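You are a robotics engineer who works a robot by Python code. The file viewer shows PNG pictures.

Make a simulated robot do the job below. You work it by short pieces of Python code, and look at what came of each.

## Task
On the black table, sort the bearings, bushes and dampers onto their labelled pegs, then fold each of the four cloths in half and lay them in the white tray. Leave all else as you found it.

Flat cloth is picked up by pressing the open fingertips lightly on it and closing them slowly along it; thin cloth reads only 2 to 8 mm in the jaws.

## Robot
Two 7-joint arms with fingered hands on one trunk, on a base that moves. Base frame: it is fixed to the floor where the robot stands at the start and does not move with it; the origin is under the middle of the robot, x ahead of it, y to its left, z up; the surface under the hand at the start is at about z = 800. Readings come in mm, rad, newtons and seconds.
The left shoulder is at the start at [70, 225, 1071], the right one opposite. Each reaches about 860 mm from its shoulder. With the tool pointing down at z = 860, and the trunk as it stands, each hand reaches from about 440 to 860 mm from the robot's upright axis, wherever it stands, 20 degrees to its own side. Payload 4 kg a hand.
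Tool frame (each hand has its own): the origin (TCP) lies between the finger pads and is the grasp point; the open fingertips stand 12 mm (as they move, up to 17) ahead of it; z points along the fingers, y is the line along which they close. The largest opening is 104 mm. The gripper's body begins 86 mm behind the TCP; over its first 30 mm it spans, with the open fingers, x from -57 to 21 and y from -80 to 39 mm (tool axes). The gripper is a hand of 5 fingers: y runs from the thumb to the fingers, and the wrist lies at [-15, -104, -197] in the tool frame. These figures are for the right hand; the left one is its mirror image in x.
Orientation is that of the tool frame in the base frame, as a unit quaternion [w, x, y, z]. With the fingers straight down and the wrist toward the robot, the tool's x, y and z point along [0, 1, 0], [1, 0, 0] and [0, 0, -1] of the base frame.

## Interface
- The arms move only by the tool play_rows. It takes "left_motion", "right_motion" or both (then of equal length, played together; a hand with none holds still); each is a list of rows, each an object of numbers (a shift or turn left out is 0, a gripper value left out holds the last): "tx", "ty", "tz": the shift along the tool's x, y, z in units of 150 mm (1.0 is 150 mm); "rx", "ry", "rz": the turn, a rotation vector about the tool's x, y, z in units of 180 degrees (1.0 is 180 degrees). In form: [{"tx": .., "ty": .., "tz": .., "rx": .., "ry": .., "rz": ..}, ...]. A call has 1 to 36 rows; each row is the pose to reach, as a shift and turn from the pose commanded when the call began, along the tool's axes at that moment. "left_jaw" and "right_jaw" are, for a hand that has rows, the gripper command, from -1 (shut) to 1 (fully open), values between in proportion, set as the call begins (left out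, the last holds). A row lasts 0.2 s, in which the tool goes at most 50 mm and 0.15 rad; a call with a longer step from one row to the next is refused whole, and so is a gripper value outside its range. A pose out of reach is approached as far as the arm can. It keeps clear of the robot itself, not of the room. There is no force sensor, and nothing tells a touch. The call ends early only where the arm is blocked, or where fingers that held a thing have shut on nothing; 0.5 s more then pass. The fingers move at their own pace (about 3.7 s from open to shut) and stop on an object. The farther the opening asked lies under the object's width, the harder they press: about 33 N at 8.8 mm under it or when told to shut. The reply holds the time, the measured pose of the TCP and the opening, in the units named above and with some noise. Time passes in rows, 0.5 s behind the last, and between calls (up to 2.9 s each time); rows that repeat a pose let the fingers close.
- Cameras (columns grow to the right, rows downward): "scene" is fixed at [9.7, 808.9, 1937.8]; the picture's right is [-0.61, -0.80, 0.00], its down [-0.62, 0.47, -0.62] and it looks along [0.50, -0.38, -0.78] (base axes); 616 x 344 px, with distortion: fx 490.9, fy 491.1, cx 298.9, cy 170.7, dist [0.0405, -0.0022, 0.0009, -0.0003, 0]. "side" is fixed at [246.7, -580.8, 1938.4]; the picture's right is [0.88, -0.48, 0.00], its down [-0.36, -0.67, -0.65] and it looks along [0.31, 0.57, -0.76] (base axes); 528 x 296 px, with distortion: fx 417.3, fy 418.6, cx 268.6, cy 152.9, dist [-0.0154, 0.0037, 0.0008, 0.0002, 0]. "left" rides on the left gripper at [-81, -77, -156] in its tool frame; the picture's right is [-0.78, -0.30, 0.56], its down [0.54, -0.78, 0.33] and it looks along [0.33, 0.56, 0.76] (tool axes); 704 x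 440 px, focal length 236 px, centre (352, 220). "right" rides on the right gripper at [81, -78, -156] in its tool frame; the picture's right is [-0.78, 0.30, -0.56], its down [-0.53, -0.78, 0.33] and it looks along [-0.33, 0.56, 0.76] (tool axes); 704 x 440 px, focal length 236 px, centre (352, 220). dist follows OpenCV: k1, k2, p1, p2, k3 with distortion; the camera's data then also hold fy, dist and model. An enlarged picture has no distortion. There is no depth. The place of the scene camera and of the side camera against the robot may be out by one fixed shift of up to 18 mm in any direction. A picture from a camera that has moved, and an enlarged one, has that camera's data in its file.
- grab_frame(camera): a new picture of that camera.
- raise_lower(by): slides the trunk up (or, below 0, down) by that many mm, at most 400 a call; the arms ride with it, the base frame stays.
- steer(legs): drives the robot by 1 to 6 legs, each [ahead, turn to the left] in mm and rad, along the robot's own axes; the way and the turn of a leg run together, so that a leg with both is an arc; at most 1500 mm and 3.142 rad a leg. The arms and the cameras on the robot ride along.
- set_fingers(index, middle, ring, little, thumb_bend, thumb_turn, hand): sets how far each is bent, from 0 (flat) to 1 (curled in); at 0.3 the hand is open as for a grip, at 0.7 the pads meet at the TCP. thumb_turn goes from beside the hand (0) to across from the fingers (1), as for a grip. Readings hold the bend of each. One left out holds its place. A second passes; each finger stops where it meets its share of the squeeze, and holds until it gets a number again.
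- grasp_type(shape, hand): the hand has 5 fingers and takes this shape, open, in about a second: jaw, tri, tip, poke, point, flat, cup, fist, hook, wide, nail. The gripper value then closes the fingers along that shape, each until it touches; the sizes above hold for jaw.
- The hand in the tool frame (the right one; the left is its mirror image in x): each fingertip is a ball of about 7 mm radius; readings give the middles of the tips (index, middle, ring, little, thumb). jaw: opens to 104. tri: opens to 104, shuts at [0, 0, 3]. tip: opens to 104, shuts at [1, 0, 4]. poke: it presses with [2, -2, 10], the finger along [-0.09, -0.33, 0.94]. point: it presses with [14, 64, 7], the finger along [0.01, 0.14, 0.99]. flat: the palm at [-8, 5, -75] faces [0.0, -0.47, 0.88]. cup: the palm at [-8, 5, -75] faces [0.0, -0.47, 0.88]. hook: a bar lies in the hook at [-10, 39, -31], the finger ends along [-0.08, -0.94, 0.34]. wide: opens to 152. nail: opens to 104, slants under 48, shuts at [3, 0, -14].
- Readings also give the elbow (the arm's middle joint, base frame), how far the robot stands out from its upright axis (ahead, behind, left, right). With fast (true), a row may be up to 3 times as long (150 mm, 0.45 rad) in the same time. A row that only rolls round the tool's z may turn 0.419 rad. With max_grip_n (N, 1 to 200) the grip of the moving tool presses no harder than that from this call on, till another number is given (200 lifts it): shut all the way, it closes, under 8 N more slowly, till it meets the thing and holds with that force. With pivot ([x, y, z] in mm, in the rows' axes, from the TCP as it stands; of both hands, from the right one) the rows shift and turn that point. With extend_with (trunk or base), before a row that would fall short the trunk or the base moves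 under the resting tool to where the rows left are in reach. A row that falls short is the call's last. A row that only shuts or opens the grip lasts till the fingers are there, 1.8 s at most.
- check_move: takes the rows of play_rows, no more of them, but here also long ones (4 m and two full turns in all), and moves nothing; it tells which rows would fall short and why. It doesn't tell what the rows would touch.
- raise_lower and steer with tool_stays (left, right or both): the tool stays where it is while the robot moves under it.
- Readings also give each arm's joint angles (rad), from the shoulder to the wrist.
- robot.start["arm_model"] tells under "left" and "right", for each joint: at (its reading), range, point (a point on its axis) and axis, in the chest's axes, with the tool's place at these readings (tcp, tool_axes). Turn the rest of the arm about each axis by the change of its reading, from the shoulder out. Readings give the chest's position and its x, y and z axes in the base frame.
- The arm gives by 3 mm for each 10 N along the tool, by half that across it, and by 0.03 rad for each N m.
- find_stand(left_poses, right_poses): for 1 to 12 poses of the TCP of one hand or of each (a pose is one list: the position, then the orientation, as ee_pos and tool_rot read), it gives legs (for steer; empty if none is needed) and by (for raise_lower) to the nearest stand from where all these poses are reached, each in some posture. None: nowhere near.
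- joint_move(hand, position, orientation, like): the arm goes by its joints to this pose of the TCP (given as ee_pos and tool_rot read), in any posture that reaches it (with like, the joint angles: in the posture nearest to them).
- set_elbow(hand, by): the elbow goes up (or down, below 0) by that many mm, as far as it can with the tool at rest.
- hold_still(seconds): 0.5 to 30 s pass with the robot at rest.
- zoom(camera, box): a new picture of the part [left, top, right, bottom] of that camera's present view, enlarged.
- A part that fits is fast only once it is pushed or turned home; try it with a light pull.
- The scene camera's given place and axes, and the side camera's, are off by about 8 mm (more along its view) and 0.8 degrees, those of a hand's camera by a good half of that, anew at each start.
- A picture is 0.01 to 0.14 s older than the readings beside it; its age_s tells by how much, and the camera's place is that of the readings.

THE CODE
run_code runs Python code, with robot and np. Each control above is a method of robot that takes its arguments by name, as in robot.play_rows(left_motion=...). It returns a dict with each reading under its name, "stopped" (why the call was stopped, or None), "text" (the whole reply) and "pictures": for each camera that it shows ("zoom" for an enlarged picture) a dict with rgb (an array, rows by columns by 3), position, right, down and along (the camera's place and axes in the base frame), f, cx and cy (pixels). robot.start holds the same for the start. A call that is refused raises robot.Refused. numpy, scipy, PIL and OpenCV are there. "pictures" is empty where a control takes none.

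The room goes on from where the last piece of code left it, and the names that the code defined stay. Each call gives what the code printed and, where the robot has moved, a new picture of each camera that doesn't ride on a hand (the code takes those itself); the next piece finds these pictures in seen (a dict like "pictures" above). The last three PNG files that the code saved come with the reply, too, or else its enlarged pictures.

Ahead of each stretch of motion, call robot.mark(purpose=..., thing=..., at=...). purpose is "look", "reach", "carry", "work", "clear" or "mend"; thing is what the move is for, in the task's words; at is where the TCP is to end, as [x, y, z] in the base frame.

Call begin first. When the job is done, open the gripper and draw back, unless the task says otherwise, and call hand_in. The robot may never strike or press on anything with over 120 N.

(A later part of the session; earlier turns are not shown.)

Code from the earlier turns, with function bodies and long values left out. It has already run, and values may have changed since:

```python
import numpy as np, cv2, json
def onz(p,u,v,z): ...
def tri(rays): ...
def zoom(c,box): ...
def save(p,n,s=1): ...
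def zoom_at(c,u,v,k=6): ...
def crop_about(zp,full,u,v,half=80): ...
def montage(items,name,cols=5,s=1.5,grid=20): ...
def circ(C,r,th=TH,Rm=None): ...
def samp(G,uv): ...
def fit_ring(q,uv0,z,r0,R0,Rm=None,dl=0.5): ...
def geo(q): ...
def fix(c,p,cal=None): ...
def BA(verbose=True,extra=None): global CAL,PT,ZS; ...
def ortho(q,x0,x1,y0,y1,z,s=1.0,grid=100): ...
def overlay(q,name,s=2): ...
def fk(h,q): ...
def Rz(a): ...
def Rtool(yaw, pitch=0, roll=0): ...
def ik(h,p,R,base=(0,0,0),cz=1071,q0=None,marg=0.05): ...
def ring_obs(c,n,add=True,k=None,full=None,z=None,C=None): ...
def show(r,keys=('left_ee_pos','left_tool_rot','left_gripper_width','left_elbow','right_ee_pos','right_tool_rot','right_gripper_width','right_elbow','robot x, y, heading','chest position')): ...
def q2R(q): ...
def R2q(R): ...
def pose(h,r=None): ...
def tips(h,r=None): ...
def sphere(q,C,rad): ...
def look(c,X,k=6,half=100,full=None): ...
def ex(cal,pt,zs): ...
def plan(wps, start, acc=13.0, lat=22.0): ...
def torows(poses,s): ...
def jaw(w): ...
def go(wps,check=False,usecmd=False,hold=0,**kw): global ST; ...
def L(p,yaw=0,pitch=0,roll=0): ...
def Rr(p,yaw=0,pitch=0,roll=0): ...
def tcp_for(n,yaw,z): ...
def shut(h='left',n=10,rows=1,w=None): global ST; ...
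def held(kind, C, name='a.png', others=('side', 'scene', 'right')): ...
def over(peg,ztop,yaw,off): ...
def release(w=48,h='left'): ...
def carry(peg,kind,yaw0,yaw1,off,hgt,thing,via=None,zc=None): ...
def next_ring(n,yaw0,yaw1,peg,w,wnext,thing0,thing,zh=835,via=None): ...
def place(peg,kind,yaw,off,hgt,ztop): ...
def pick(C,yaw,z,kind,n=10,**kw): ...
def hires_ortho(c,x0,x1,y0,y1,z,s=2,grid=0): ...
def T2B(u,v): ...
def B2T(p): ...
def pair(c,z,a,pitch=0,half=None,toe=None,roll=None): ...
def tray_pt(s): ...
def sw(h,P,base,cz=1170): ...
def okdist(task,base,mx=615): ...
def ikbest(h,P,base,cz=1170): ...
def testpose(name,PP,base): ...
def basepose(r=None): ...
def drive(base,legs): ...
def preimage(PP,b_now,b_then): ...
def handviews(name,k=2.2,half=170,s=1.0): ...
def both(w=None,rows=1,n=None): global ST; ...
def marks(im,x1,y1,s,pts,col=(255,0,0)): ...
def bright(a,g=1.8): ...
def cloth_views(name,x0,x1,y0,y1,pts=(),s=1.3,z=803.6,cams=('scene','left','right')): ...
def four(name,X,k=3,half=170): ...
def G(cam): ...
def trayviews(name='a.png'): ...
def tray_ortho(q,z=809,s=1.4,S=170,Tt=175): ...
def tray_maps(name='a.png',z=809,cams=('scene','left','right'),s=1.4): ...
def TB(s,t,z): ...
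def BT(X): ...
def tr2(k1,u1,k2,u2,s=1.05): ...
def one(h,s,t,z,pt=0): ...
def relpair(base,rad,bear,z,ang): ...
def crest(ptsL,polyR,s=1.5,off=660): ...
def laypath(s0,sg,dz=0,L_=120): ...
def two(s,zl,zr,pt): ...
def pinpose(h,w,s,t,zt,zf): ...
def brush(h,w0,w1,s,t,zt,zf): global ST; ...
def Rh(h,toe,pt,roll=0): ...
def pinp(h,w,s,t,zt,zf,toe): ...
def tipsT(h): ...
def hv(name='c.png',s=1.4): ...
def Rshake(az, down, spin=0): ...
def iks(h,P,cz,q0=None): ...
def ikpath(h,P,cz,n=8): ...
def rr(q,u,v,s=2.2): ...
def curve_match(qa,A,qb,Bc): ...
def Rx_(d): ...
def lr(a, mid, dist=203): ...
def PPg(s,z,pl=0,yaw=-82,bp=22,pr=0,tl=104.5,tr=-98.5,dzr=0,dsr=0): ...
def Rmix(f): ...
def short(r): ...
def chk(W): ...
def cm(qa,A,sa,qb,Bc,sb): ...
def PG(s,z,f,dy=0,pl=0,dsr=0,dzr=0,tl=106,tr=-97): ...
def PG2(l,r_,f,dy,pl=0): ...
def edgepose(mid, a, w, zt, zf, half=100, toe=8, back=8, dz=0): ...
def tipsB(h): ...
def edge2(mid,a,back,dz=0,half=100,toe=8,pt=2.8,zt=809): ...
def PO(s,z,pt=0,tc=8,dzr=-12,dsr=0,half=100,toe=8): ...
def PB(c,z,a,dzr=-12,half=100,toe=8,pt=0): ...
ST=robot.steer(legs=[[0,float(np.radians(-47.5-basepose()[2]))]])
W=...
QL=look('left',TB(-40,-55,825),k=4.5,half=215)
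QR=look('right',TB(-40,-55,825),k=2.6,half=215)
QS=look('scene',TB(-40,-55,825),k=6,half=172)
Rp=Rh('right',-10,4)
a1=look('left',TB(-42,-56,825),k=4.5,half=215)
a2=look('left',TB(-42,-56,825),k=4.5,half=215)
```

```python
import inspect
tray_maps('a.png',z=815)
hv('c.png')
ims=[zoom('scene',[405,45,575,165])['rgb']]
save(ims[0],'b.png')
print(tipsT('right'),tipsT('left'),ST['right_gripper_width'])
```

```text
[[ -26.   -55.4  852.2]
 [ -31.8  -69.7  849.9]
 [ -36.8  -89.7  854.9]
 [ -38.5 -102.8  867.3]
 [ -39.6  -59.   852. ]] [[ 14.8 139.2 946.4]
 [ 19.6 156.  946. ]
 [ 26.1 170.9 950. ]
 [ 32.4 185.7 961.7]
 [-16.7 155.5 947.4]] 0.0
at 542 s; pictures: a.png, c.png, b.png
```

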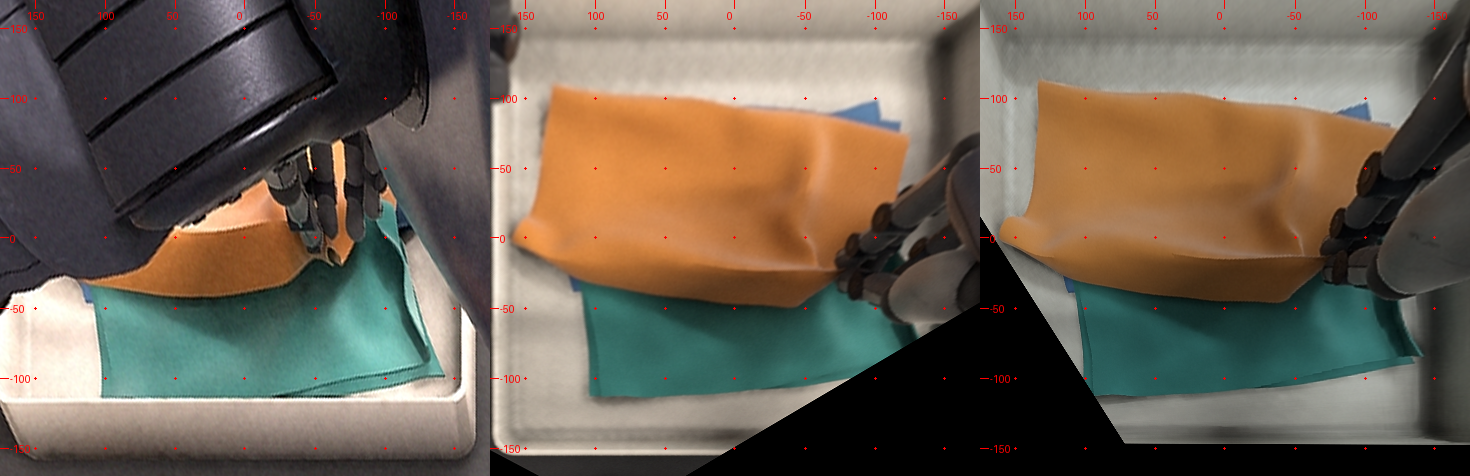

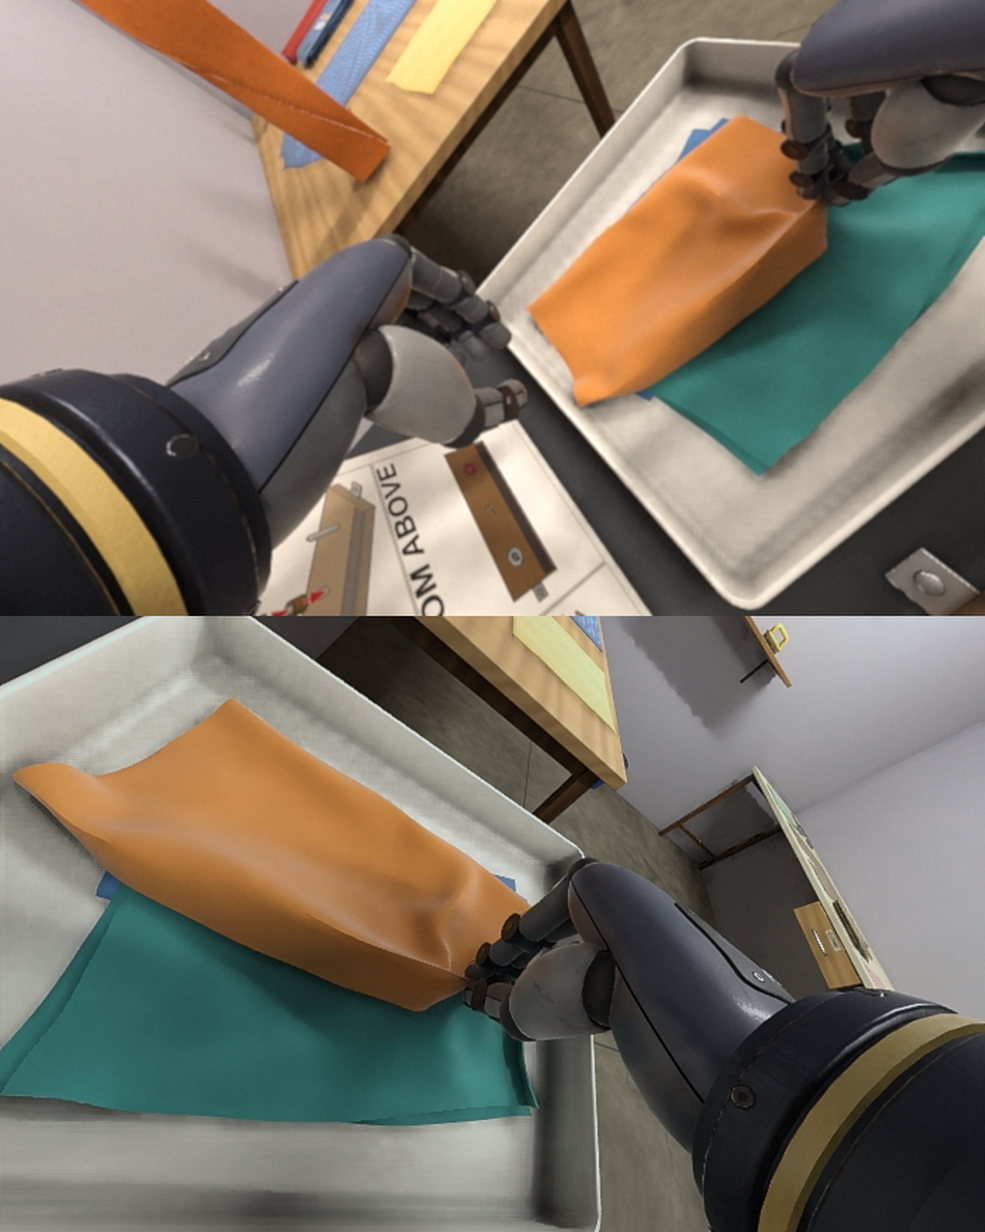

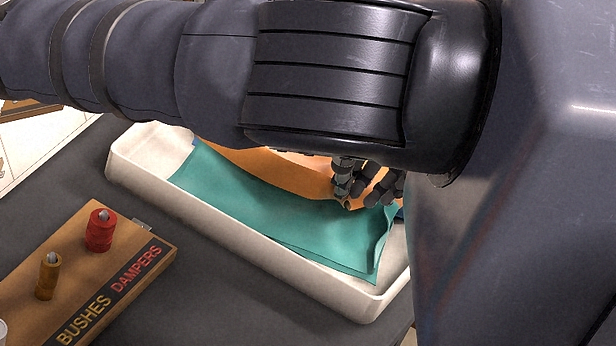

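```python
robot.mark(purpose='mend',thing='orange cloth',at=TB(30,-94,866).tolist())
W=[({'right':(TB(5,-80,876),Rh('right',-3,-2))},16,15),({'right':(TB(30,-94,866),Rh('right',4,-7))},12,0)]
r=go(W,usecmd=True)
tray_maps('a.png',z=815); hv('c.png'); print(tipsT('right'))
```

```text
right 8 rows t 544.1 at [ 475.1 -393.7  865.7] err [ 0.1 -0.2 -0.3] rot [0.1  0.18 0.23] w 0.0 elbow [160.0, -446.0, 1130.0]
[[  32.6  -86.5  859.5]
 [  31.2 -101.1  860.9]
 [  32.1 -122.1  864.9]
 [  36.  -135.1  876.9]
 [  22.8  -92.8  863.8]]
at 544 s; pictures: scene, side, a.png, c.png
```

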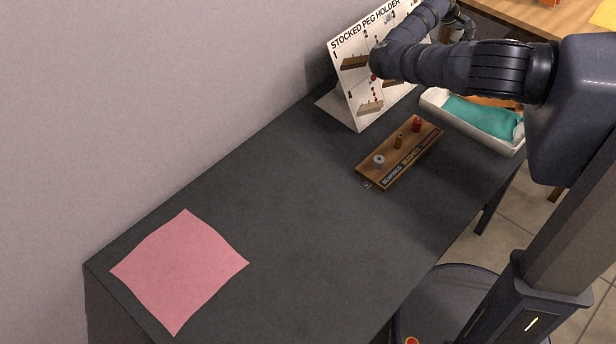

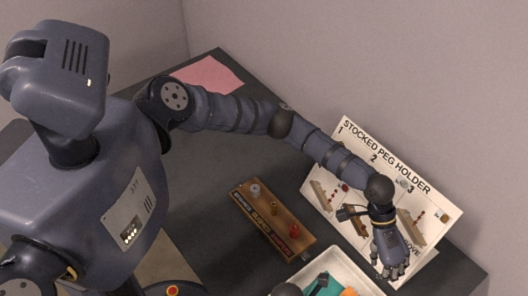

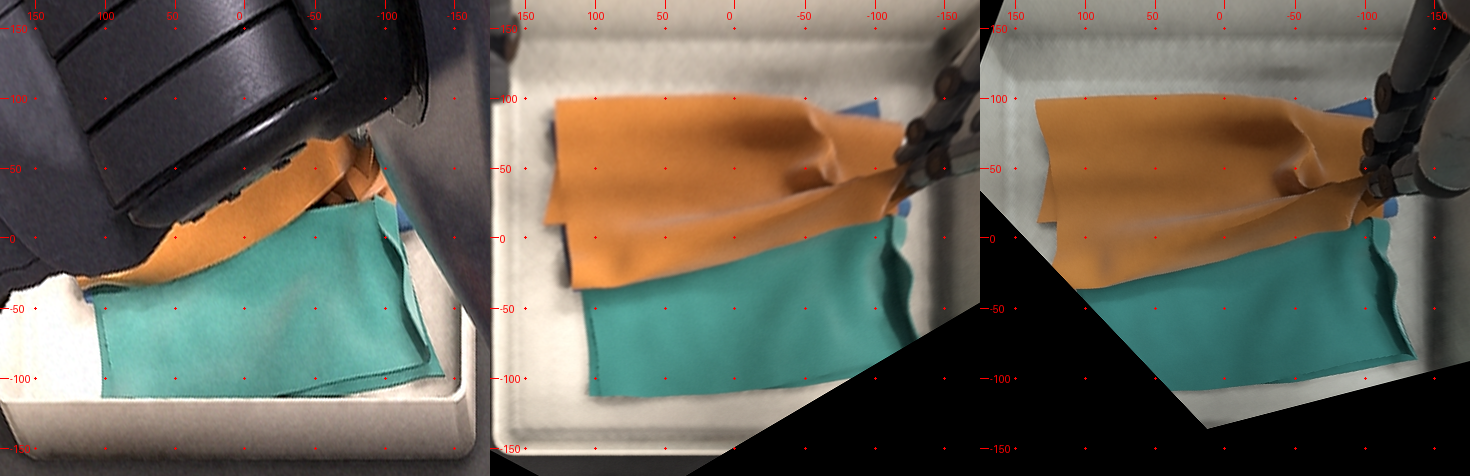

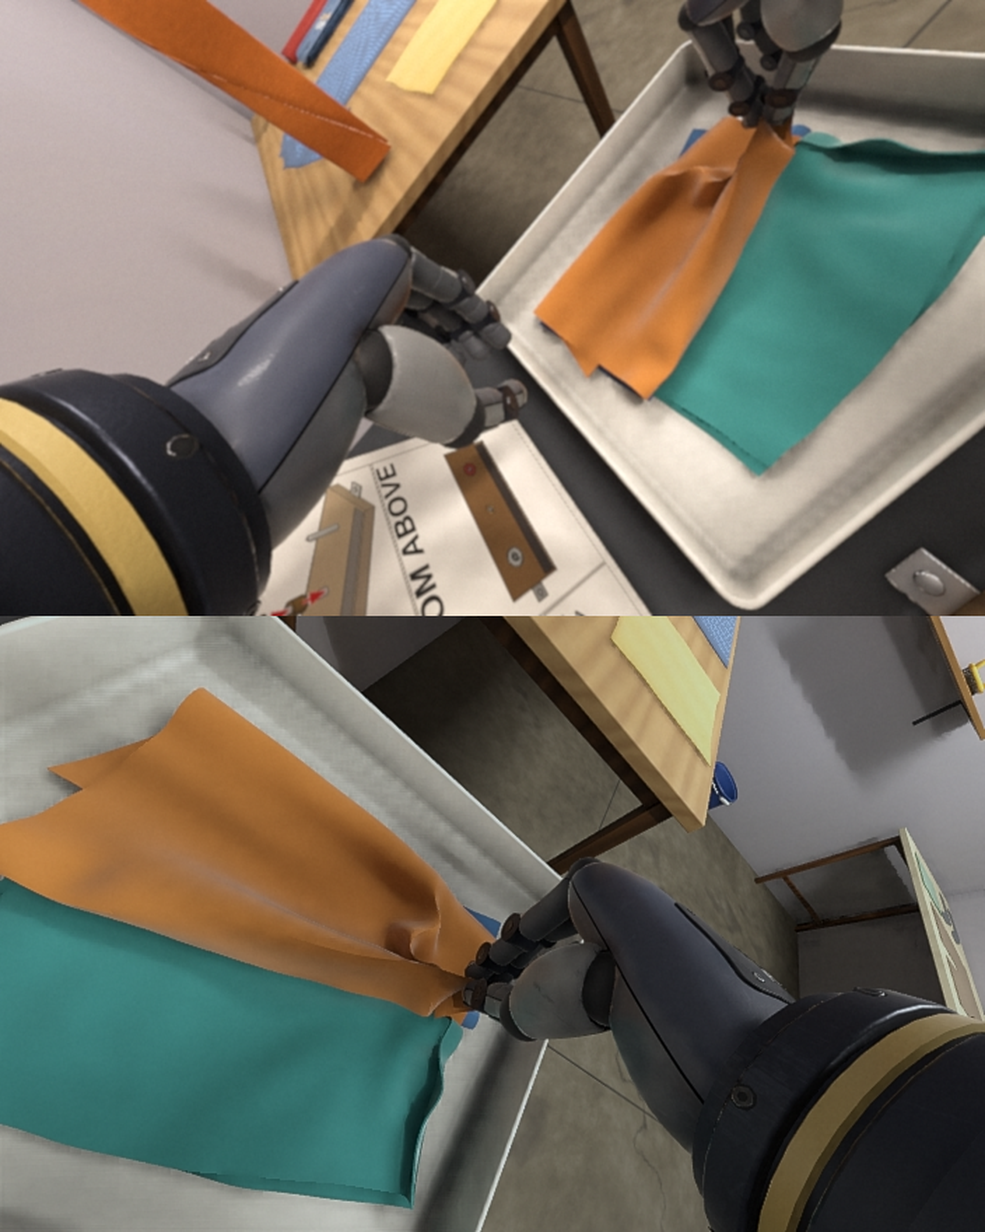

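```python
X=TB(-10,100,812)
a=look('left',X,5,60); b=look('right',X,4,80)
print(a['rgb'].shape,b['rgb'].shape)
save(a['rgb'],'a.png',2); save(b['rgb'],'b.png',2)
```

```text
(120, 120, 3) (160, 160, 3)
at 544 s; pictures: a.png, b.png
```

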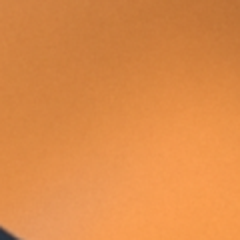

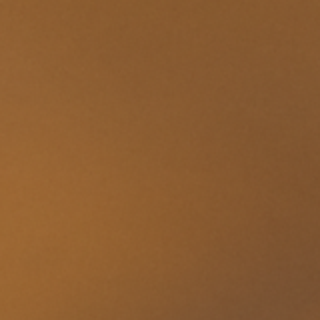

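```python
qa=fix('left',zoom('left',[370,70,610,310])); qb=fix('right',zoom('right',[0,40,360,300]))
print(qa['rgb'].shape,qb['rgb'].shape)
save(qa['rgb'],'a.png',2.0); save(qb['rgb'],'b.png',2.0)
qs=fix('scene',zoom('scene',[425,70,535,150])); save(qs['rgb'],'c.png',2.0); print(qs['rgb'].shape)
```

```text
(440, 704, 3) (440, 704, 3)
(346, 616, 3)
at 544 s; pictures: a.png, b.png, c.png
```

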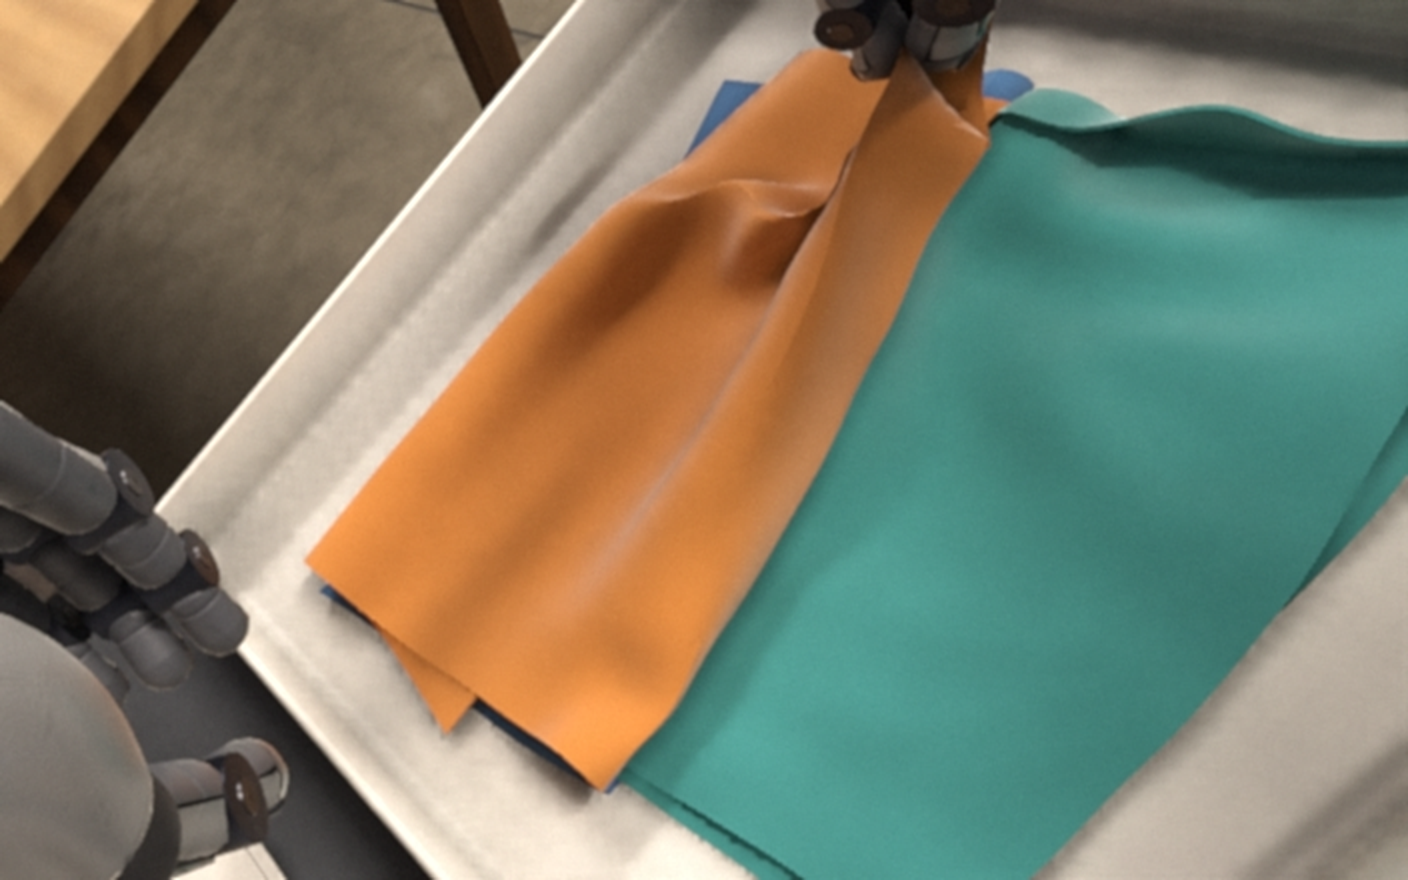

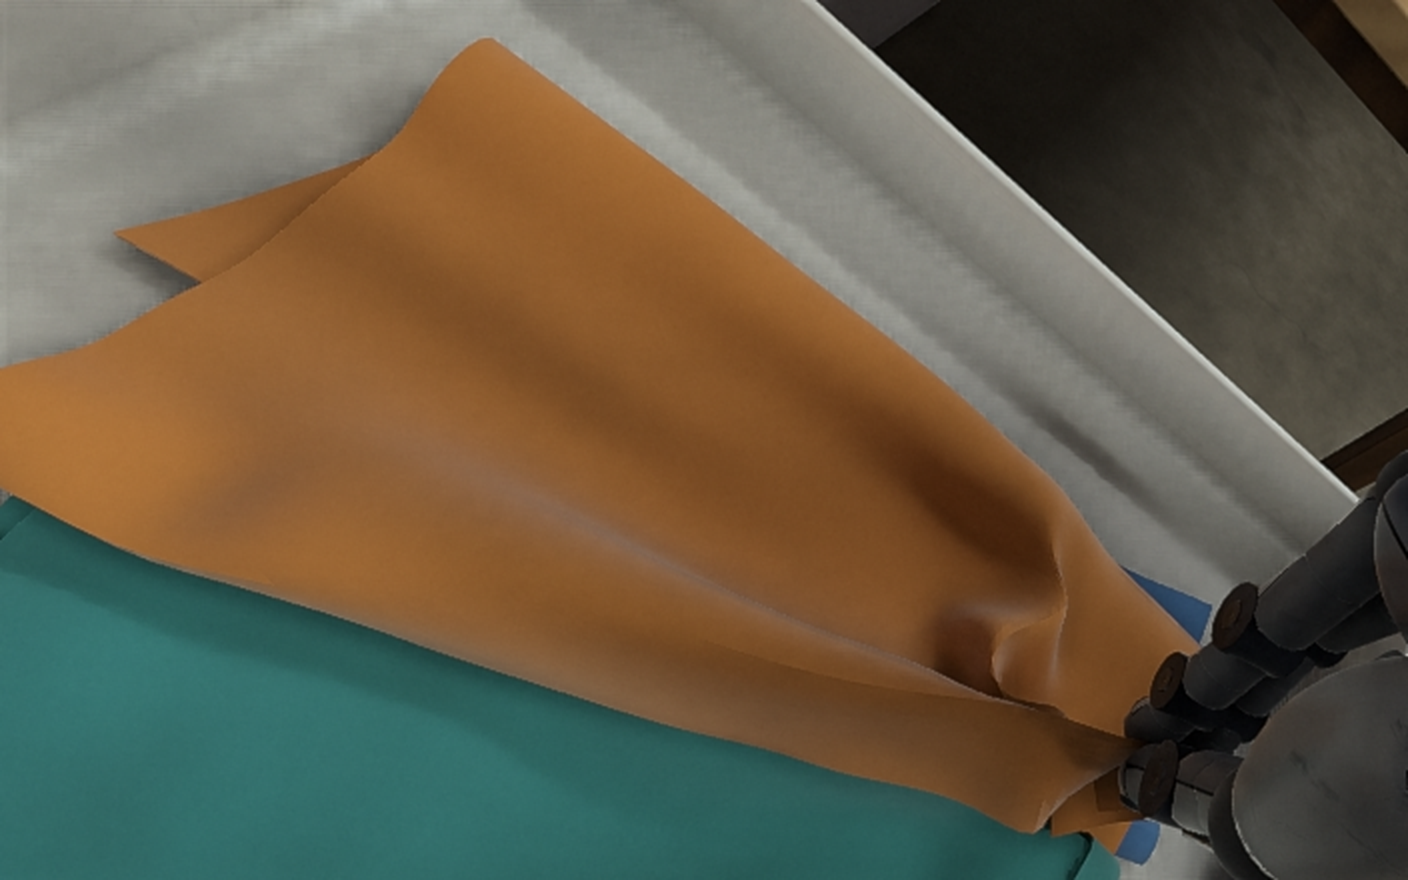

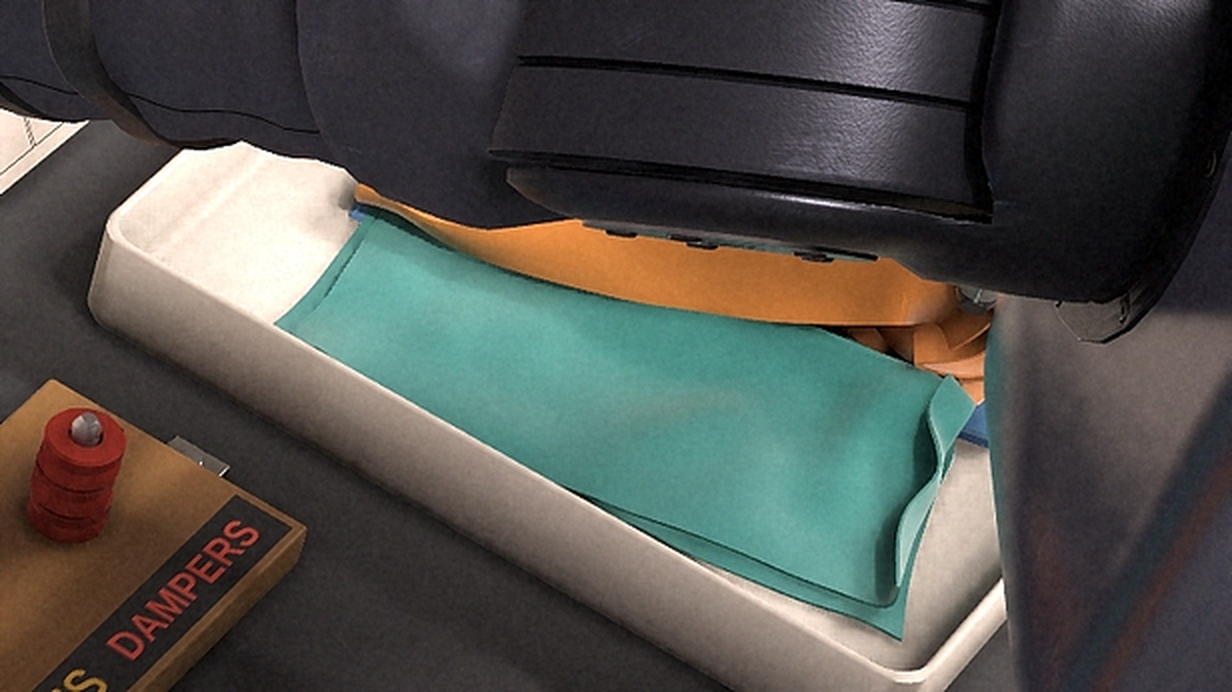

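```python
hemR=[(0,490),(130,555),(270,595),(400,640),(700,735),(950,800),(1035,832)]
hemS=[(357,197),(385,210),(420,228),(480,260),(600,297),(750,320),(905,327)]
A=[(605,790),(640,745),(680,700),(710,650),(740,605),(830,450),(930,240),(988,142)]
print('L-R'); cm(qa,A[1:],2.0,qb,hemR,2.0)
print('L-S'); cm(qa,A,2.0,qs,hemS,2.0)
print('R-S'); cm(qb,hemR,2.0,qs,hemS,2.0)
print('corner lower', BT(tri([rr(qa,447,732,2),rr(qb,114,235,2)])[0]), 'fold', BT(tri([rr(qa,307,562,2),rr(qb,490,38,2)])[0]))
print('side edge'); cm(qa,[(380,625),(470,692),(520,722),(560,752)],2.0,qb,[(490,38),(445,65),(385,148),(300,215),(205,282),(90,345),(0,368)],2.0)
print(BT(qa['position']),BT(qb['position']),BT(qs['position']))
```

```text
L-R
(640, 745) [([49.0, 515.0], [-36.0, 99.0, 819.0], np.float64(0.0))]
(680, 700) [([217.0, 580.0], [-33.0, 81.0, 807.0], np.float64(0.0)), ([270.0, 595.0], [-30.0, 80.0, 792.0], np.float64(0.6))]
(710, 650) [([333.0, 617.0], [-28.0, 63.0, 806.0], np.float64(0.0))]
(740, 605) [([441.0, 653.0], [-24.0, 46.0, 800.0], np.float64(0.0))]
(830, 450) [([700.0, 735.0], [-13.0, -6.0, 805.0], np.float64(0.0))]
(930, 240) [([956.0, 802.0], [2.0, -64.0, 825.0], np.float64(0.0))]
(988, 142) [([1035.0, 832.0], [1.0, -79.0, 848.0], np.float64(0.8))]
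L-S
(605, 790) [([358.0, 197.0], [-38.0, 115.0, 817.0], np.float64(0.0))]
(640, 745) [([398.0, 217.0], [-36.0, 99.0, 817.0], np.float64(0.0))]
(680, 700) [([439.0, 238.0], [-35.0, 82.0, 816.0], np.float64(0.2))]
(710, 650) [([484.0, 261.0], [-30.0, 64.0, 812.0], np.float64(0.1))]
(740, 605) [([526.0, 274.0], [-27.0, 49.0, 814.0], np.float64(0.3))]
(830, 450) [([657.0, 306.0], [-18.0, 1.0, 823.0], np.float64(0.4))]
(930, 240) [([830.0, 324.0], [-4.0, -55.0, 840.0], np.float64(0.0))]
(988, 142) [([900.0, 327.0], [-1.0, -77.0, 852.0], np.float64(0.0))]
R-S
(0, 490) [([379.0, 207.0], [-36.0, 107.0, 817.0], np.float64(0.0))]
(130, 555) [([424.0, 230.0], [-36.0, 88.0, 817.0], np.float64(0.0))]
(270, 595) [([468.0, 253.0], [-31.0, 71.0, 812.0], np.float64(0.0))]
(400, 640) [([521.0, 273.0], [-26.0, 50.0, 813.0], np.float64(0.2))]
(700, 735) [([683.0, 310.0], [-14.0, -7.0, 823.0], np.float64(0.0))]
(950, 800) [([846.0, 324.0], [-1.0, -59.0, 841.0], np.float64(0.3))]
(1035, 832) [([905.0, 327.0], [1.0, -78.0, 851.0], np.float64(0.1))]
corner lower [ 11.50487947 137.58883055 809.98004555] fold [ 91.64637321 127.45846293 824.93457826]
side edge
(380, 625) [([370.0, 160.0], [56.0, 127.0, 812.0], np.float64(0.2))]
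(470, 692) [([208.0, 280.0], [14.0, 122.0, 812.0], np.float64(0.1)), ([205.0, 282.0], [14.0, 122.0, 812.0], np.float64(0.4))]
(520, 722) [([102.0, 338.0], [-7.0, 118.0, 819.0], np.float64(0.0))]
(560, 752) [([0.0, 368.0], [-22.0, 116.0, 825.0], np.float64(1.7))]
[ -97.24718703  100.2281726  1102.86666835] [ -32.99310673  -20.15190285 1033.15447828] [-1242.72650593  -342.68753778  1939.41557561]
at 544 s; pictures: none, as the robot has not moved
```

```python
for toe in (0,4,8):
    W=[({'left':(TB(-14,98,862),Rh('left',toe,0))},25,15),({'left':(TB(-14,97,823),Rh('left',toe,0))},10,0)]
    print(toe,chk(W))
print(ST['left_joints'] if 'left_joints' in ST else [k for k in ST.keys()])
print(ST['left_gripper_width'],ST['left_fingertips'])
```

```text
0 (9, 'every row is in reach')
4 (9, 'every row is in reach')
8 (9, 'every row is in reach')
['stopped', 'text', 'time_s', 'left_ee_pos', 'left_tool_rot', 'left_gripper_width', 'left_shape', 'left_bend', 'left_fingertips', 'left_joint angles', 'left_elbow', 'right_ee_pos', 'right_tool_rot', 'right_gripper_width', 'right_shape', 'right_bend', 'right_fingertips', 'right_joint angles', 'right_elbow', "right joints allow a turn about the tool's z of", 'trunk travel left (down, up)', 'robot x, y, heading', 'stands out', 'chest position', 'chest axes', 'pictures']
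19.8 [[-6.2, 17.1, 3.7], [11.2, 16.5, 4.1], [27.4, 18.1, 0.0], [43.4, 19.6, -11.7], [-0.4, -17.9, 2.7]]
at 544 s; pictures: scene, side
```

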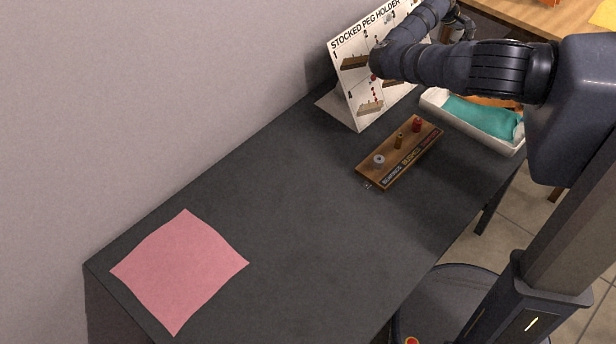

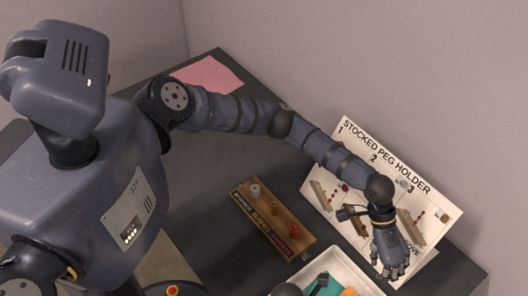

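```python
robot.mark(purpose='mend',thing='orange cloth',at=TB(-15,97,823).tolist())
W=[({'left':(TB(-15,99,866),Rh('left',5,0))},22,18),({'left':(TB(-15,97,823.5),Rh('left',5,0))},10,0)]
r=go(W,left_jaw=jaw(42))
print(tipsT('left'))
qa=fix('left',zoom('left',[300,130,560,330])); qb=fix('right',zoom('right',[0,40,240,260]))
save(qa['rgb'],'a.png',1.6); save(qb['rgb'],'b.png',1.6)
qs=fix('scene',zoom('scene',[425,70,535,150])); save(qs['rgb'],'c.png',1.6)
```

```text
left 10 rows t 546.5 at [ 653.9 -314.8  823.4] err [-0.8 -0.1 -0.1] rot [-0.01  0.11 -0.36] w 40.0 elbow [597.0, 86.0, 1094.0]
[[ 12.1  87.4 819.9]
 [ 14.  105.  819.8]
 [ 17.1 120.5 823.3]
 [ 19.4 135.8 835.2]
 [-43.3  98.9 820.3]]
at 547 s; pictures: scene, side, a.png, b.png, c.png
```

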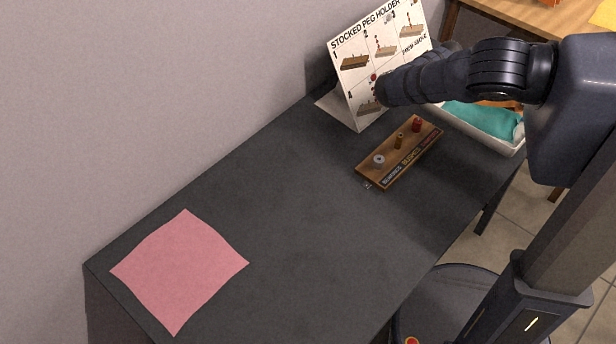

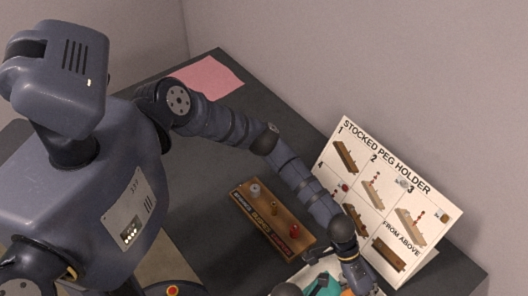

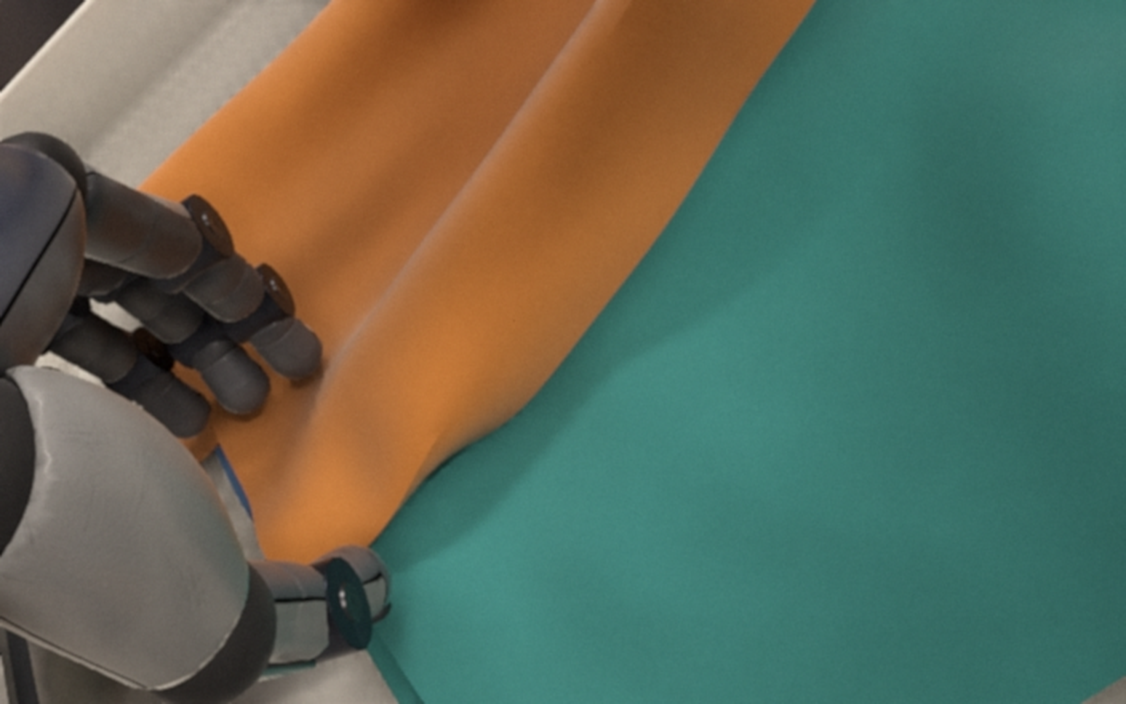

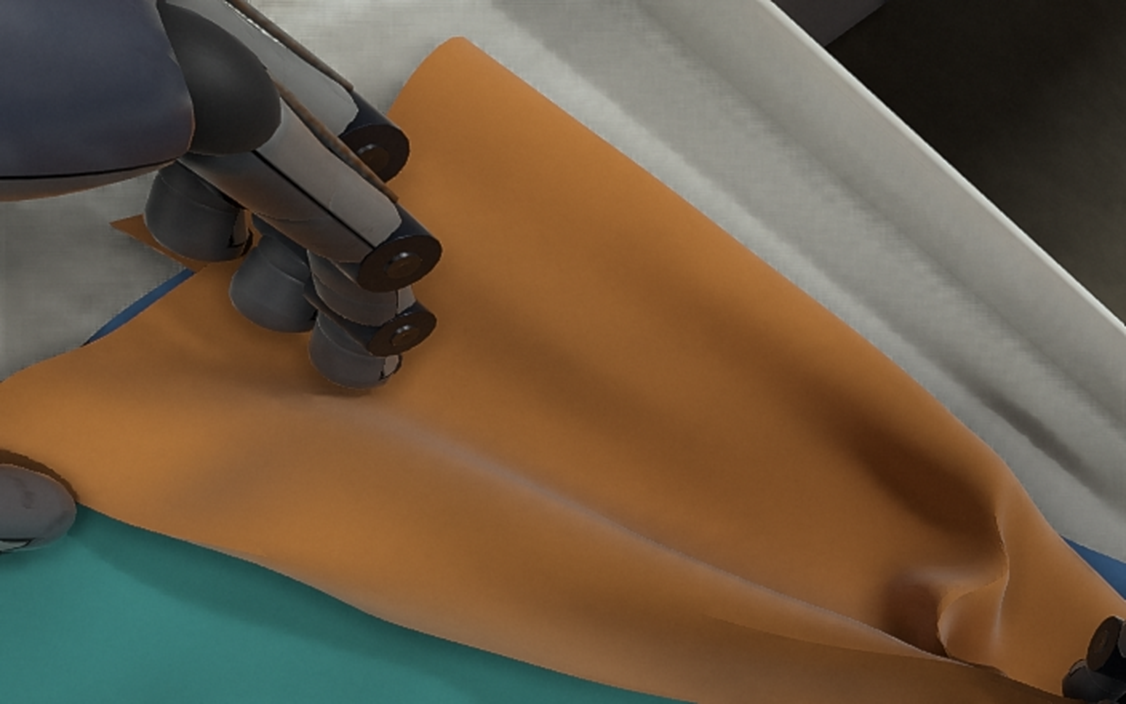

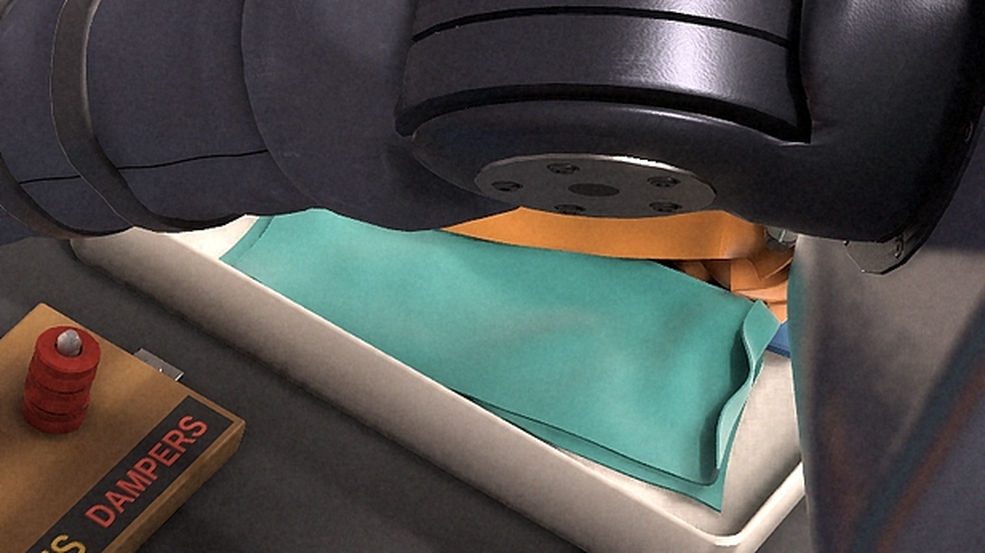

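```python
shut('left',n=20,rows=1)
qa=fix('left',zoom('left',[300,130,560,330])); qb=fix('right',zoom('right',[0,40,240,260]))
save(qa['rgb'],'a.png',1.6); save(qb['rgb'],'b.png',1.6); print(tipsT('left'))
```

```text
t 549.1 None w 0.0 [654.4, -314.4, 824.3] [[-8.6, 4.5, 4.2], [11.8, 2.1, 3.2], [27.4, 0.4, 0.9], [43.1, 2.1, -11.8], [0.1, -7.9, 4.5]]
[[-11.7  87.8 820.1]
 [-12.2 108.3 821.1]
 [-12.4 124.  823.4]
 [ -9.3 139.5 836.1]
 [-23.2  97.6 819.8]]
at 549 s; pictures: scene, side, a.png, b.png
```

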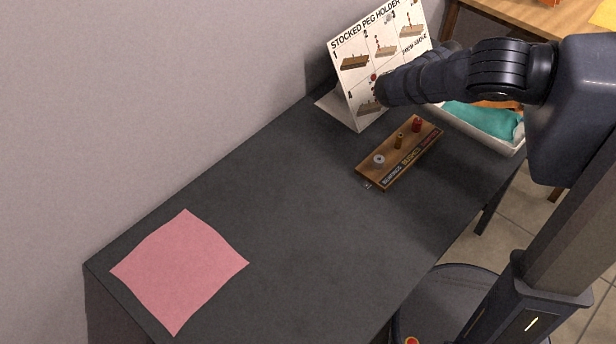

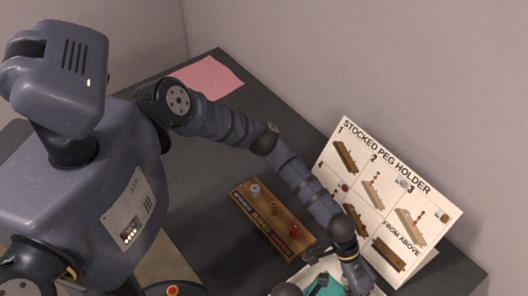

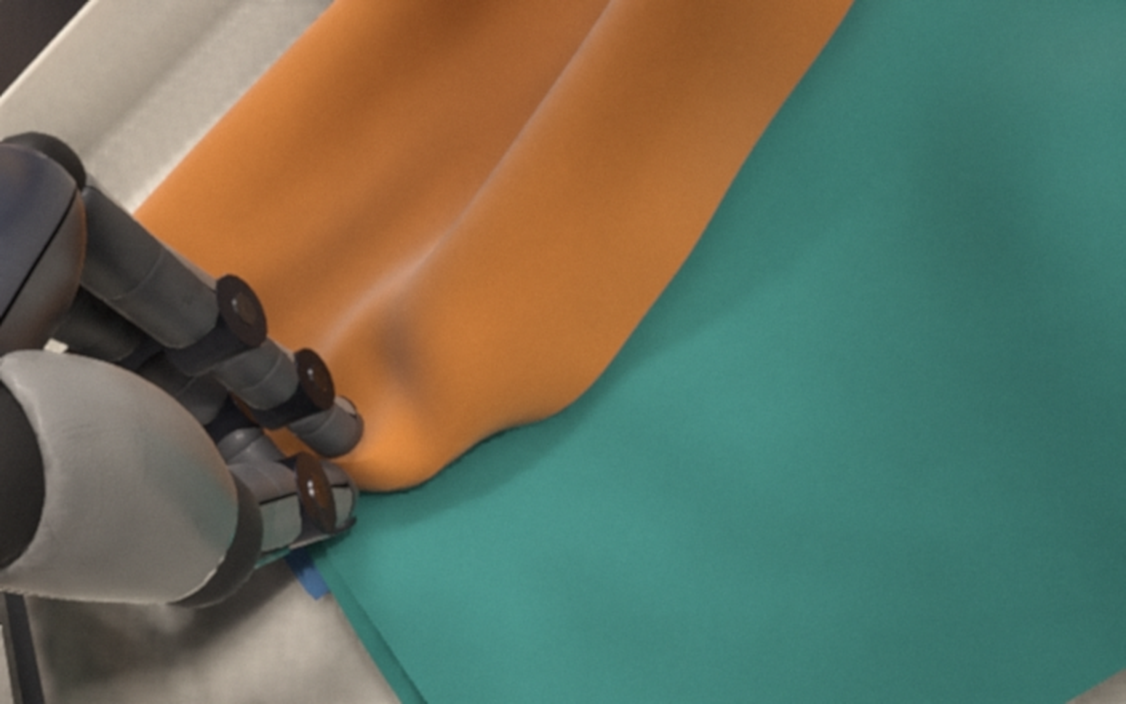

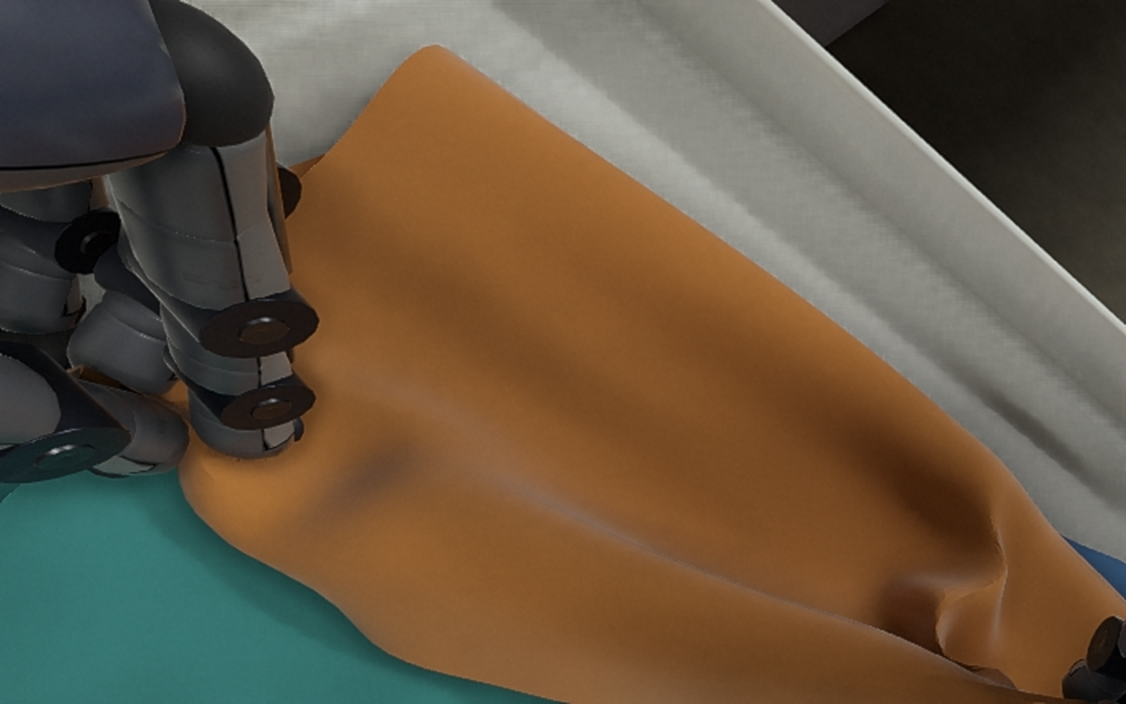

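```python
robot.mark(purpose='mend',thing='orange cloth',at=TB(30,104,868).tolist())
W=[({'left':(TB(-12,98,842),Rh('left',5,0))},8,10),({'left':(TB(30,104,868),Rh('left',6,0))},14,0)]
r=go(W)
tray_maps('a.png',z=815); hv('c.png')
```

```text
left 7 rows t 551.1 at [ 670.6 -357.9  867.3] err [ 0.9 -0.2 -0.7] rot [-0.22 -0.24  0.07] w 0.0 elbow [605.0, 48.0, 1108.0]
at 551 s; pictures: scene, side, a.png, c.png
```

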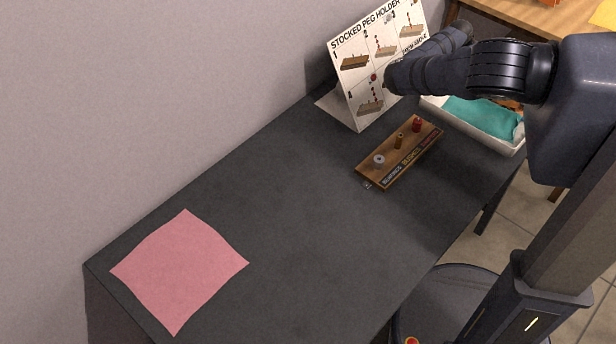

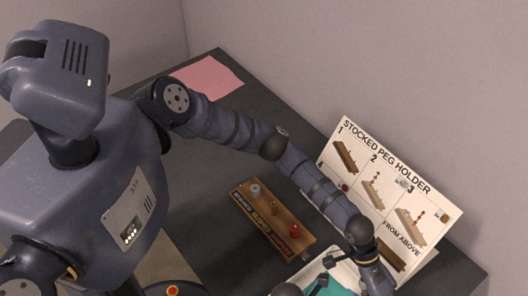

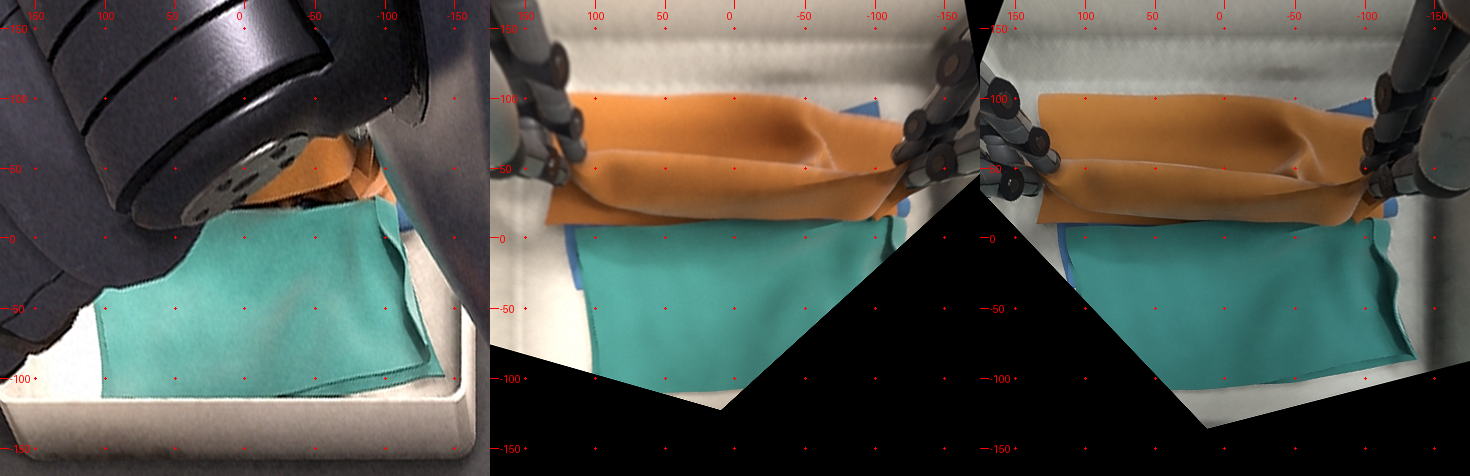

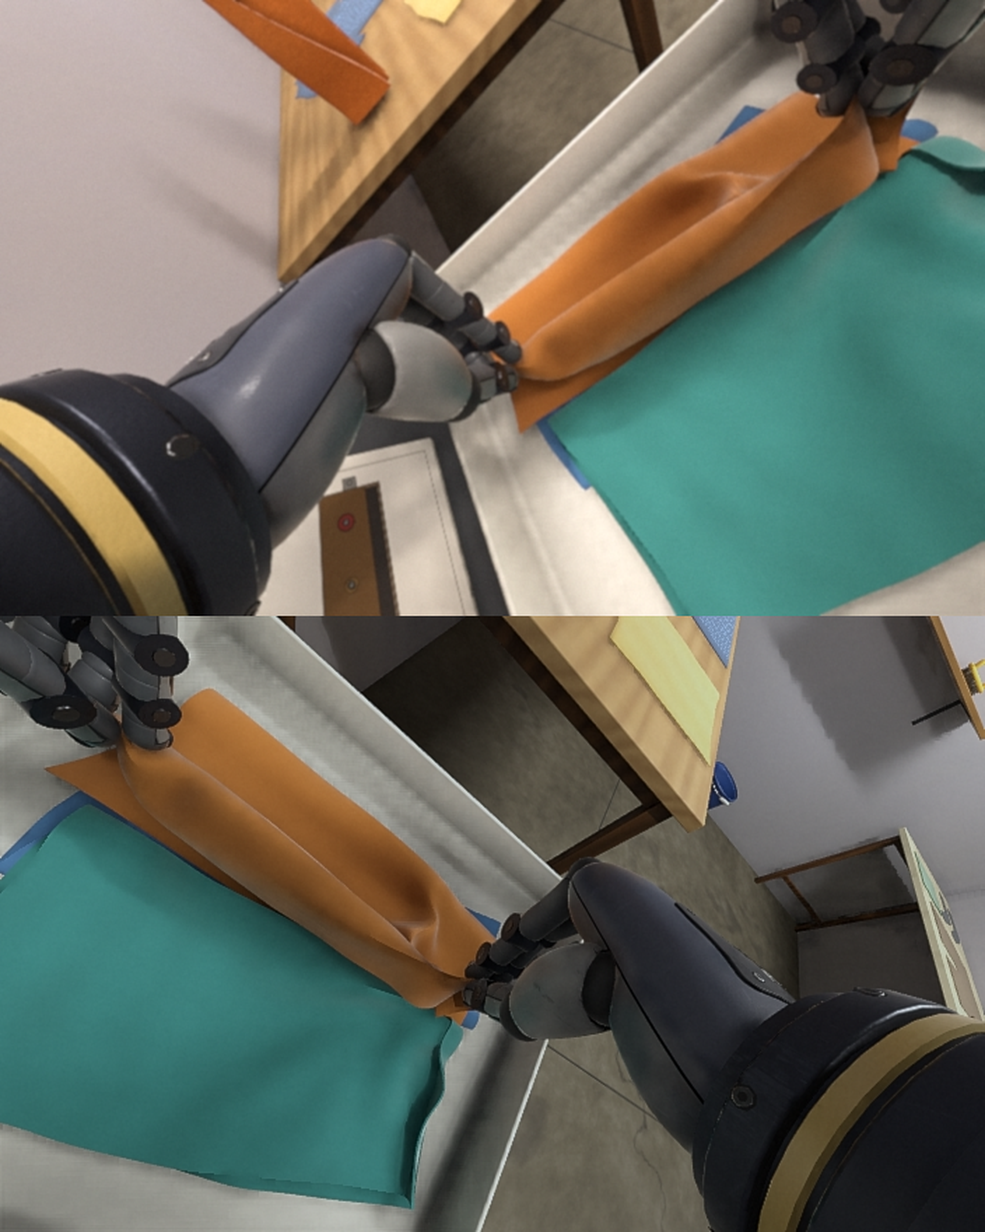

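```python
def P2(sl,zl,sr,zr,pt=0,tl=107,tr=-94,toe=8): return {'left':(TB(sl,tl,zl),Rh('left',toe,pt)),'right':(TB(sr,tr,zr),Rh('right',toe,pt))}
W=[(P2(85,915,85,898,-3),18,25),(P2(160,932,160,912,0),14,0)]
print(chk(W))
robot.mark(purpose='mend',thing='orange cloth',at=TB(160,107,932).tolist())
r=go(W,usecmd=True)
tray_maps('a.png',z=812); hv('c.png')
```

```text
(11, 'every row is in reach')
left 11 rows t 553.7 at [ 696.6 -484.6  931.9] err [ 0.5  0.5 -0.1] rot [ 0.   -0.23  0.35] w 0.0 elbow [582.0, -97.0, 1167.0]
right 11 rows t 553.7 at [ 498.4 -522.1  912. ] err [-0.  -0.8  0. ] rot [ 0.13 -0.09 -0.21] w 0.0 elbow [151.0, -479.0, 1171.0]
at 554 s; pictures: scene, side, a.png, c.png
```

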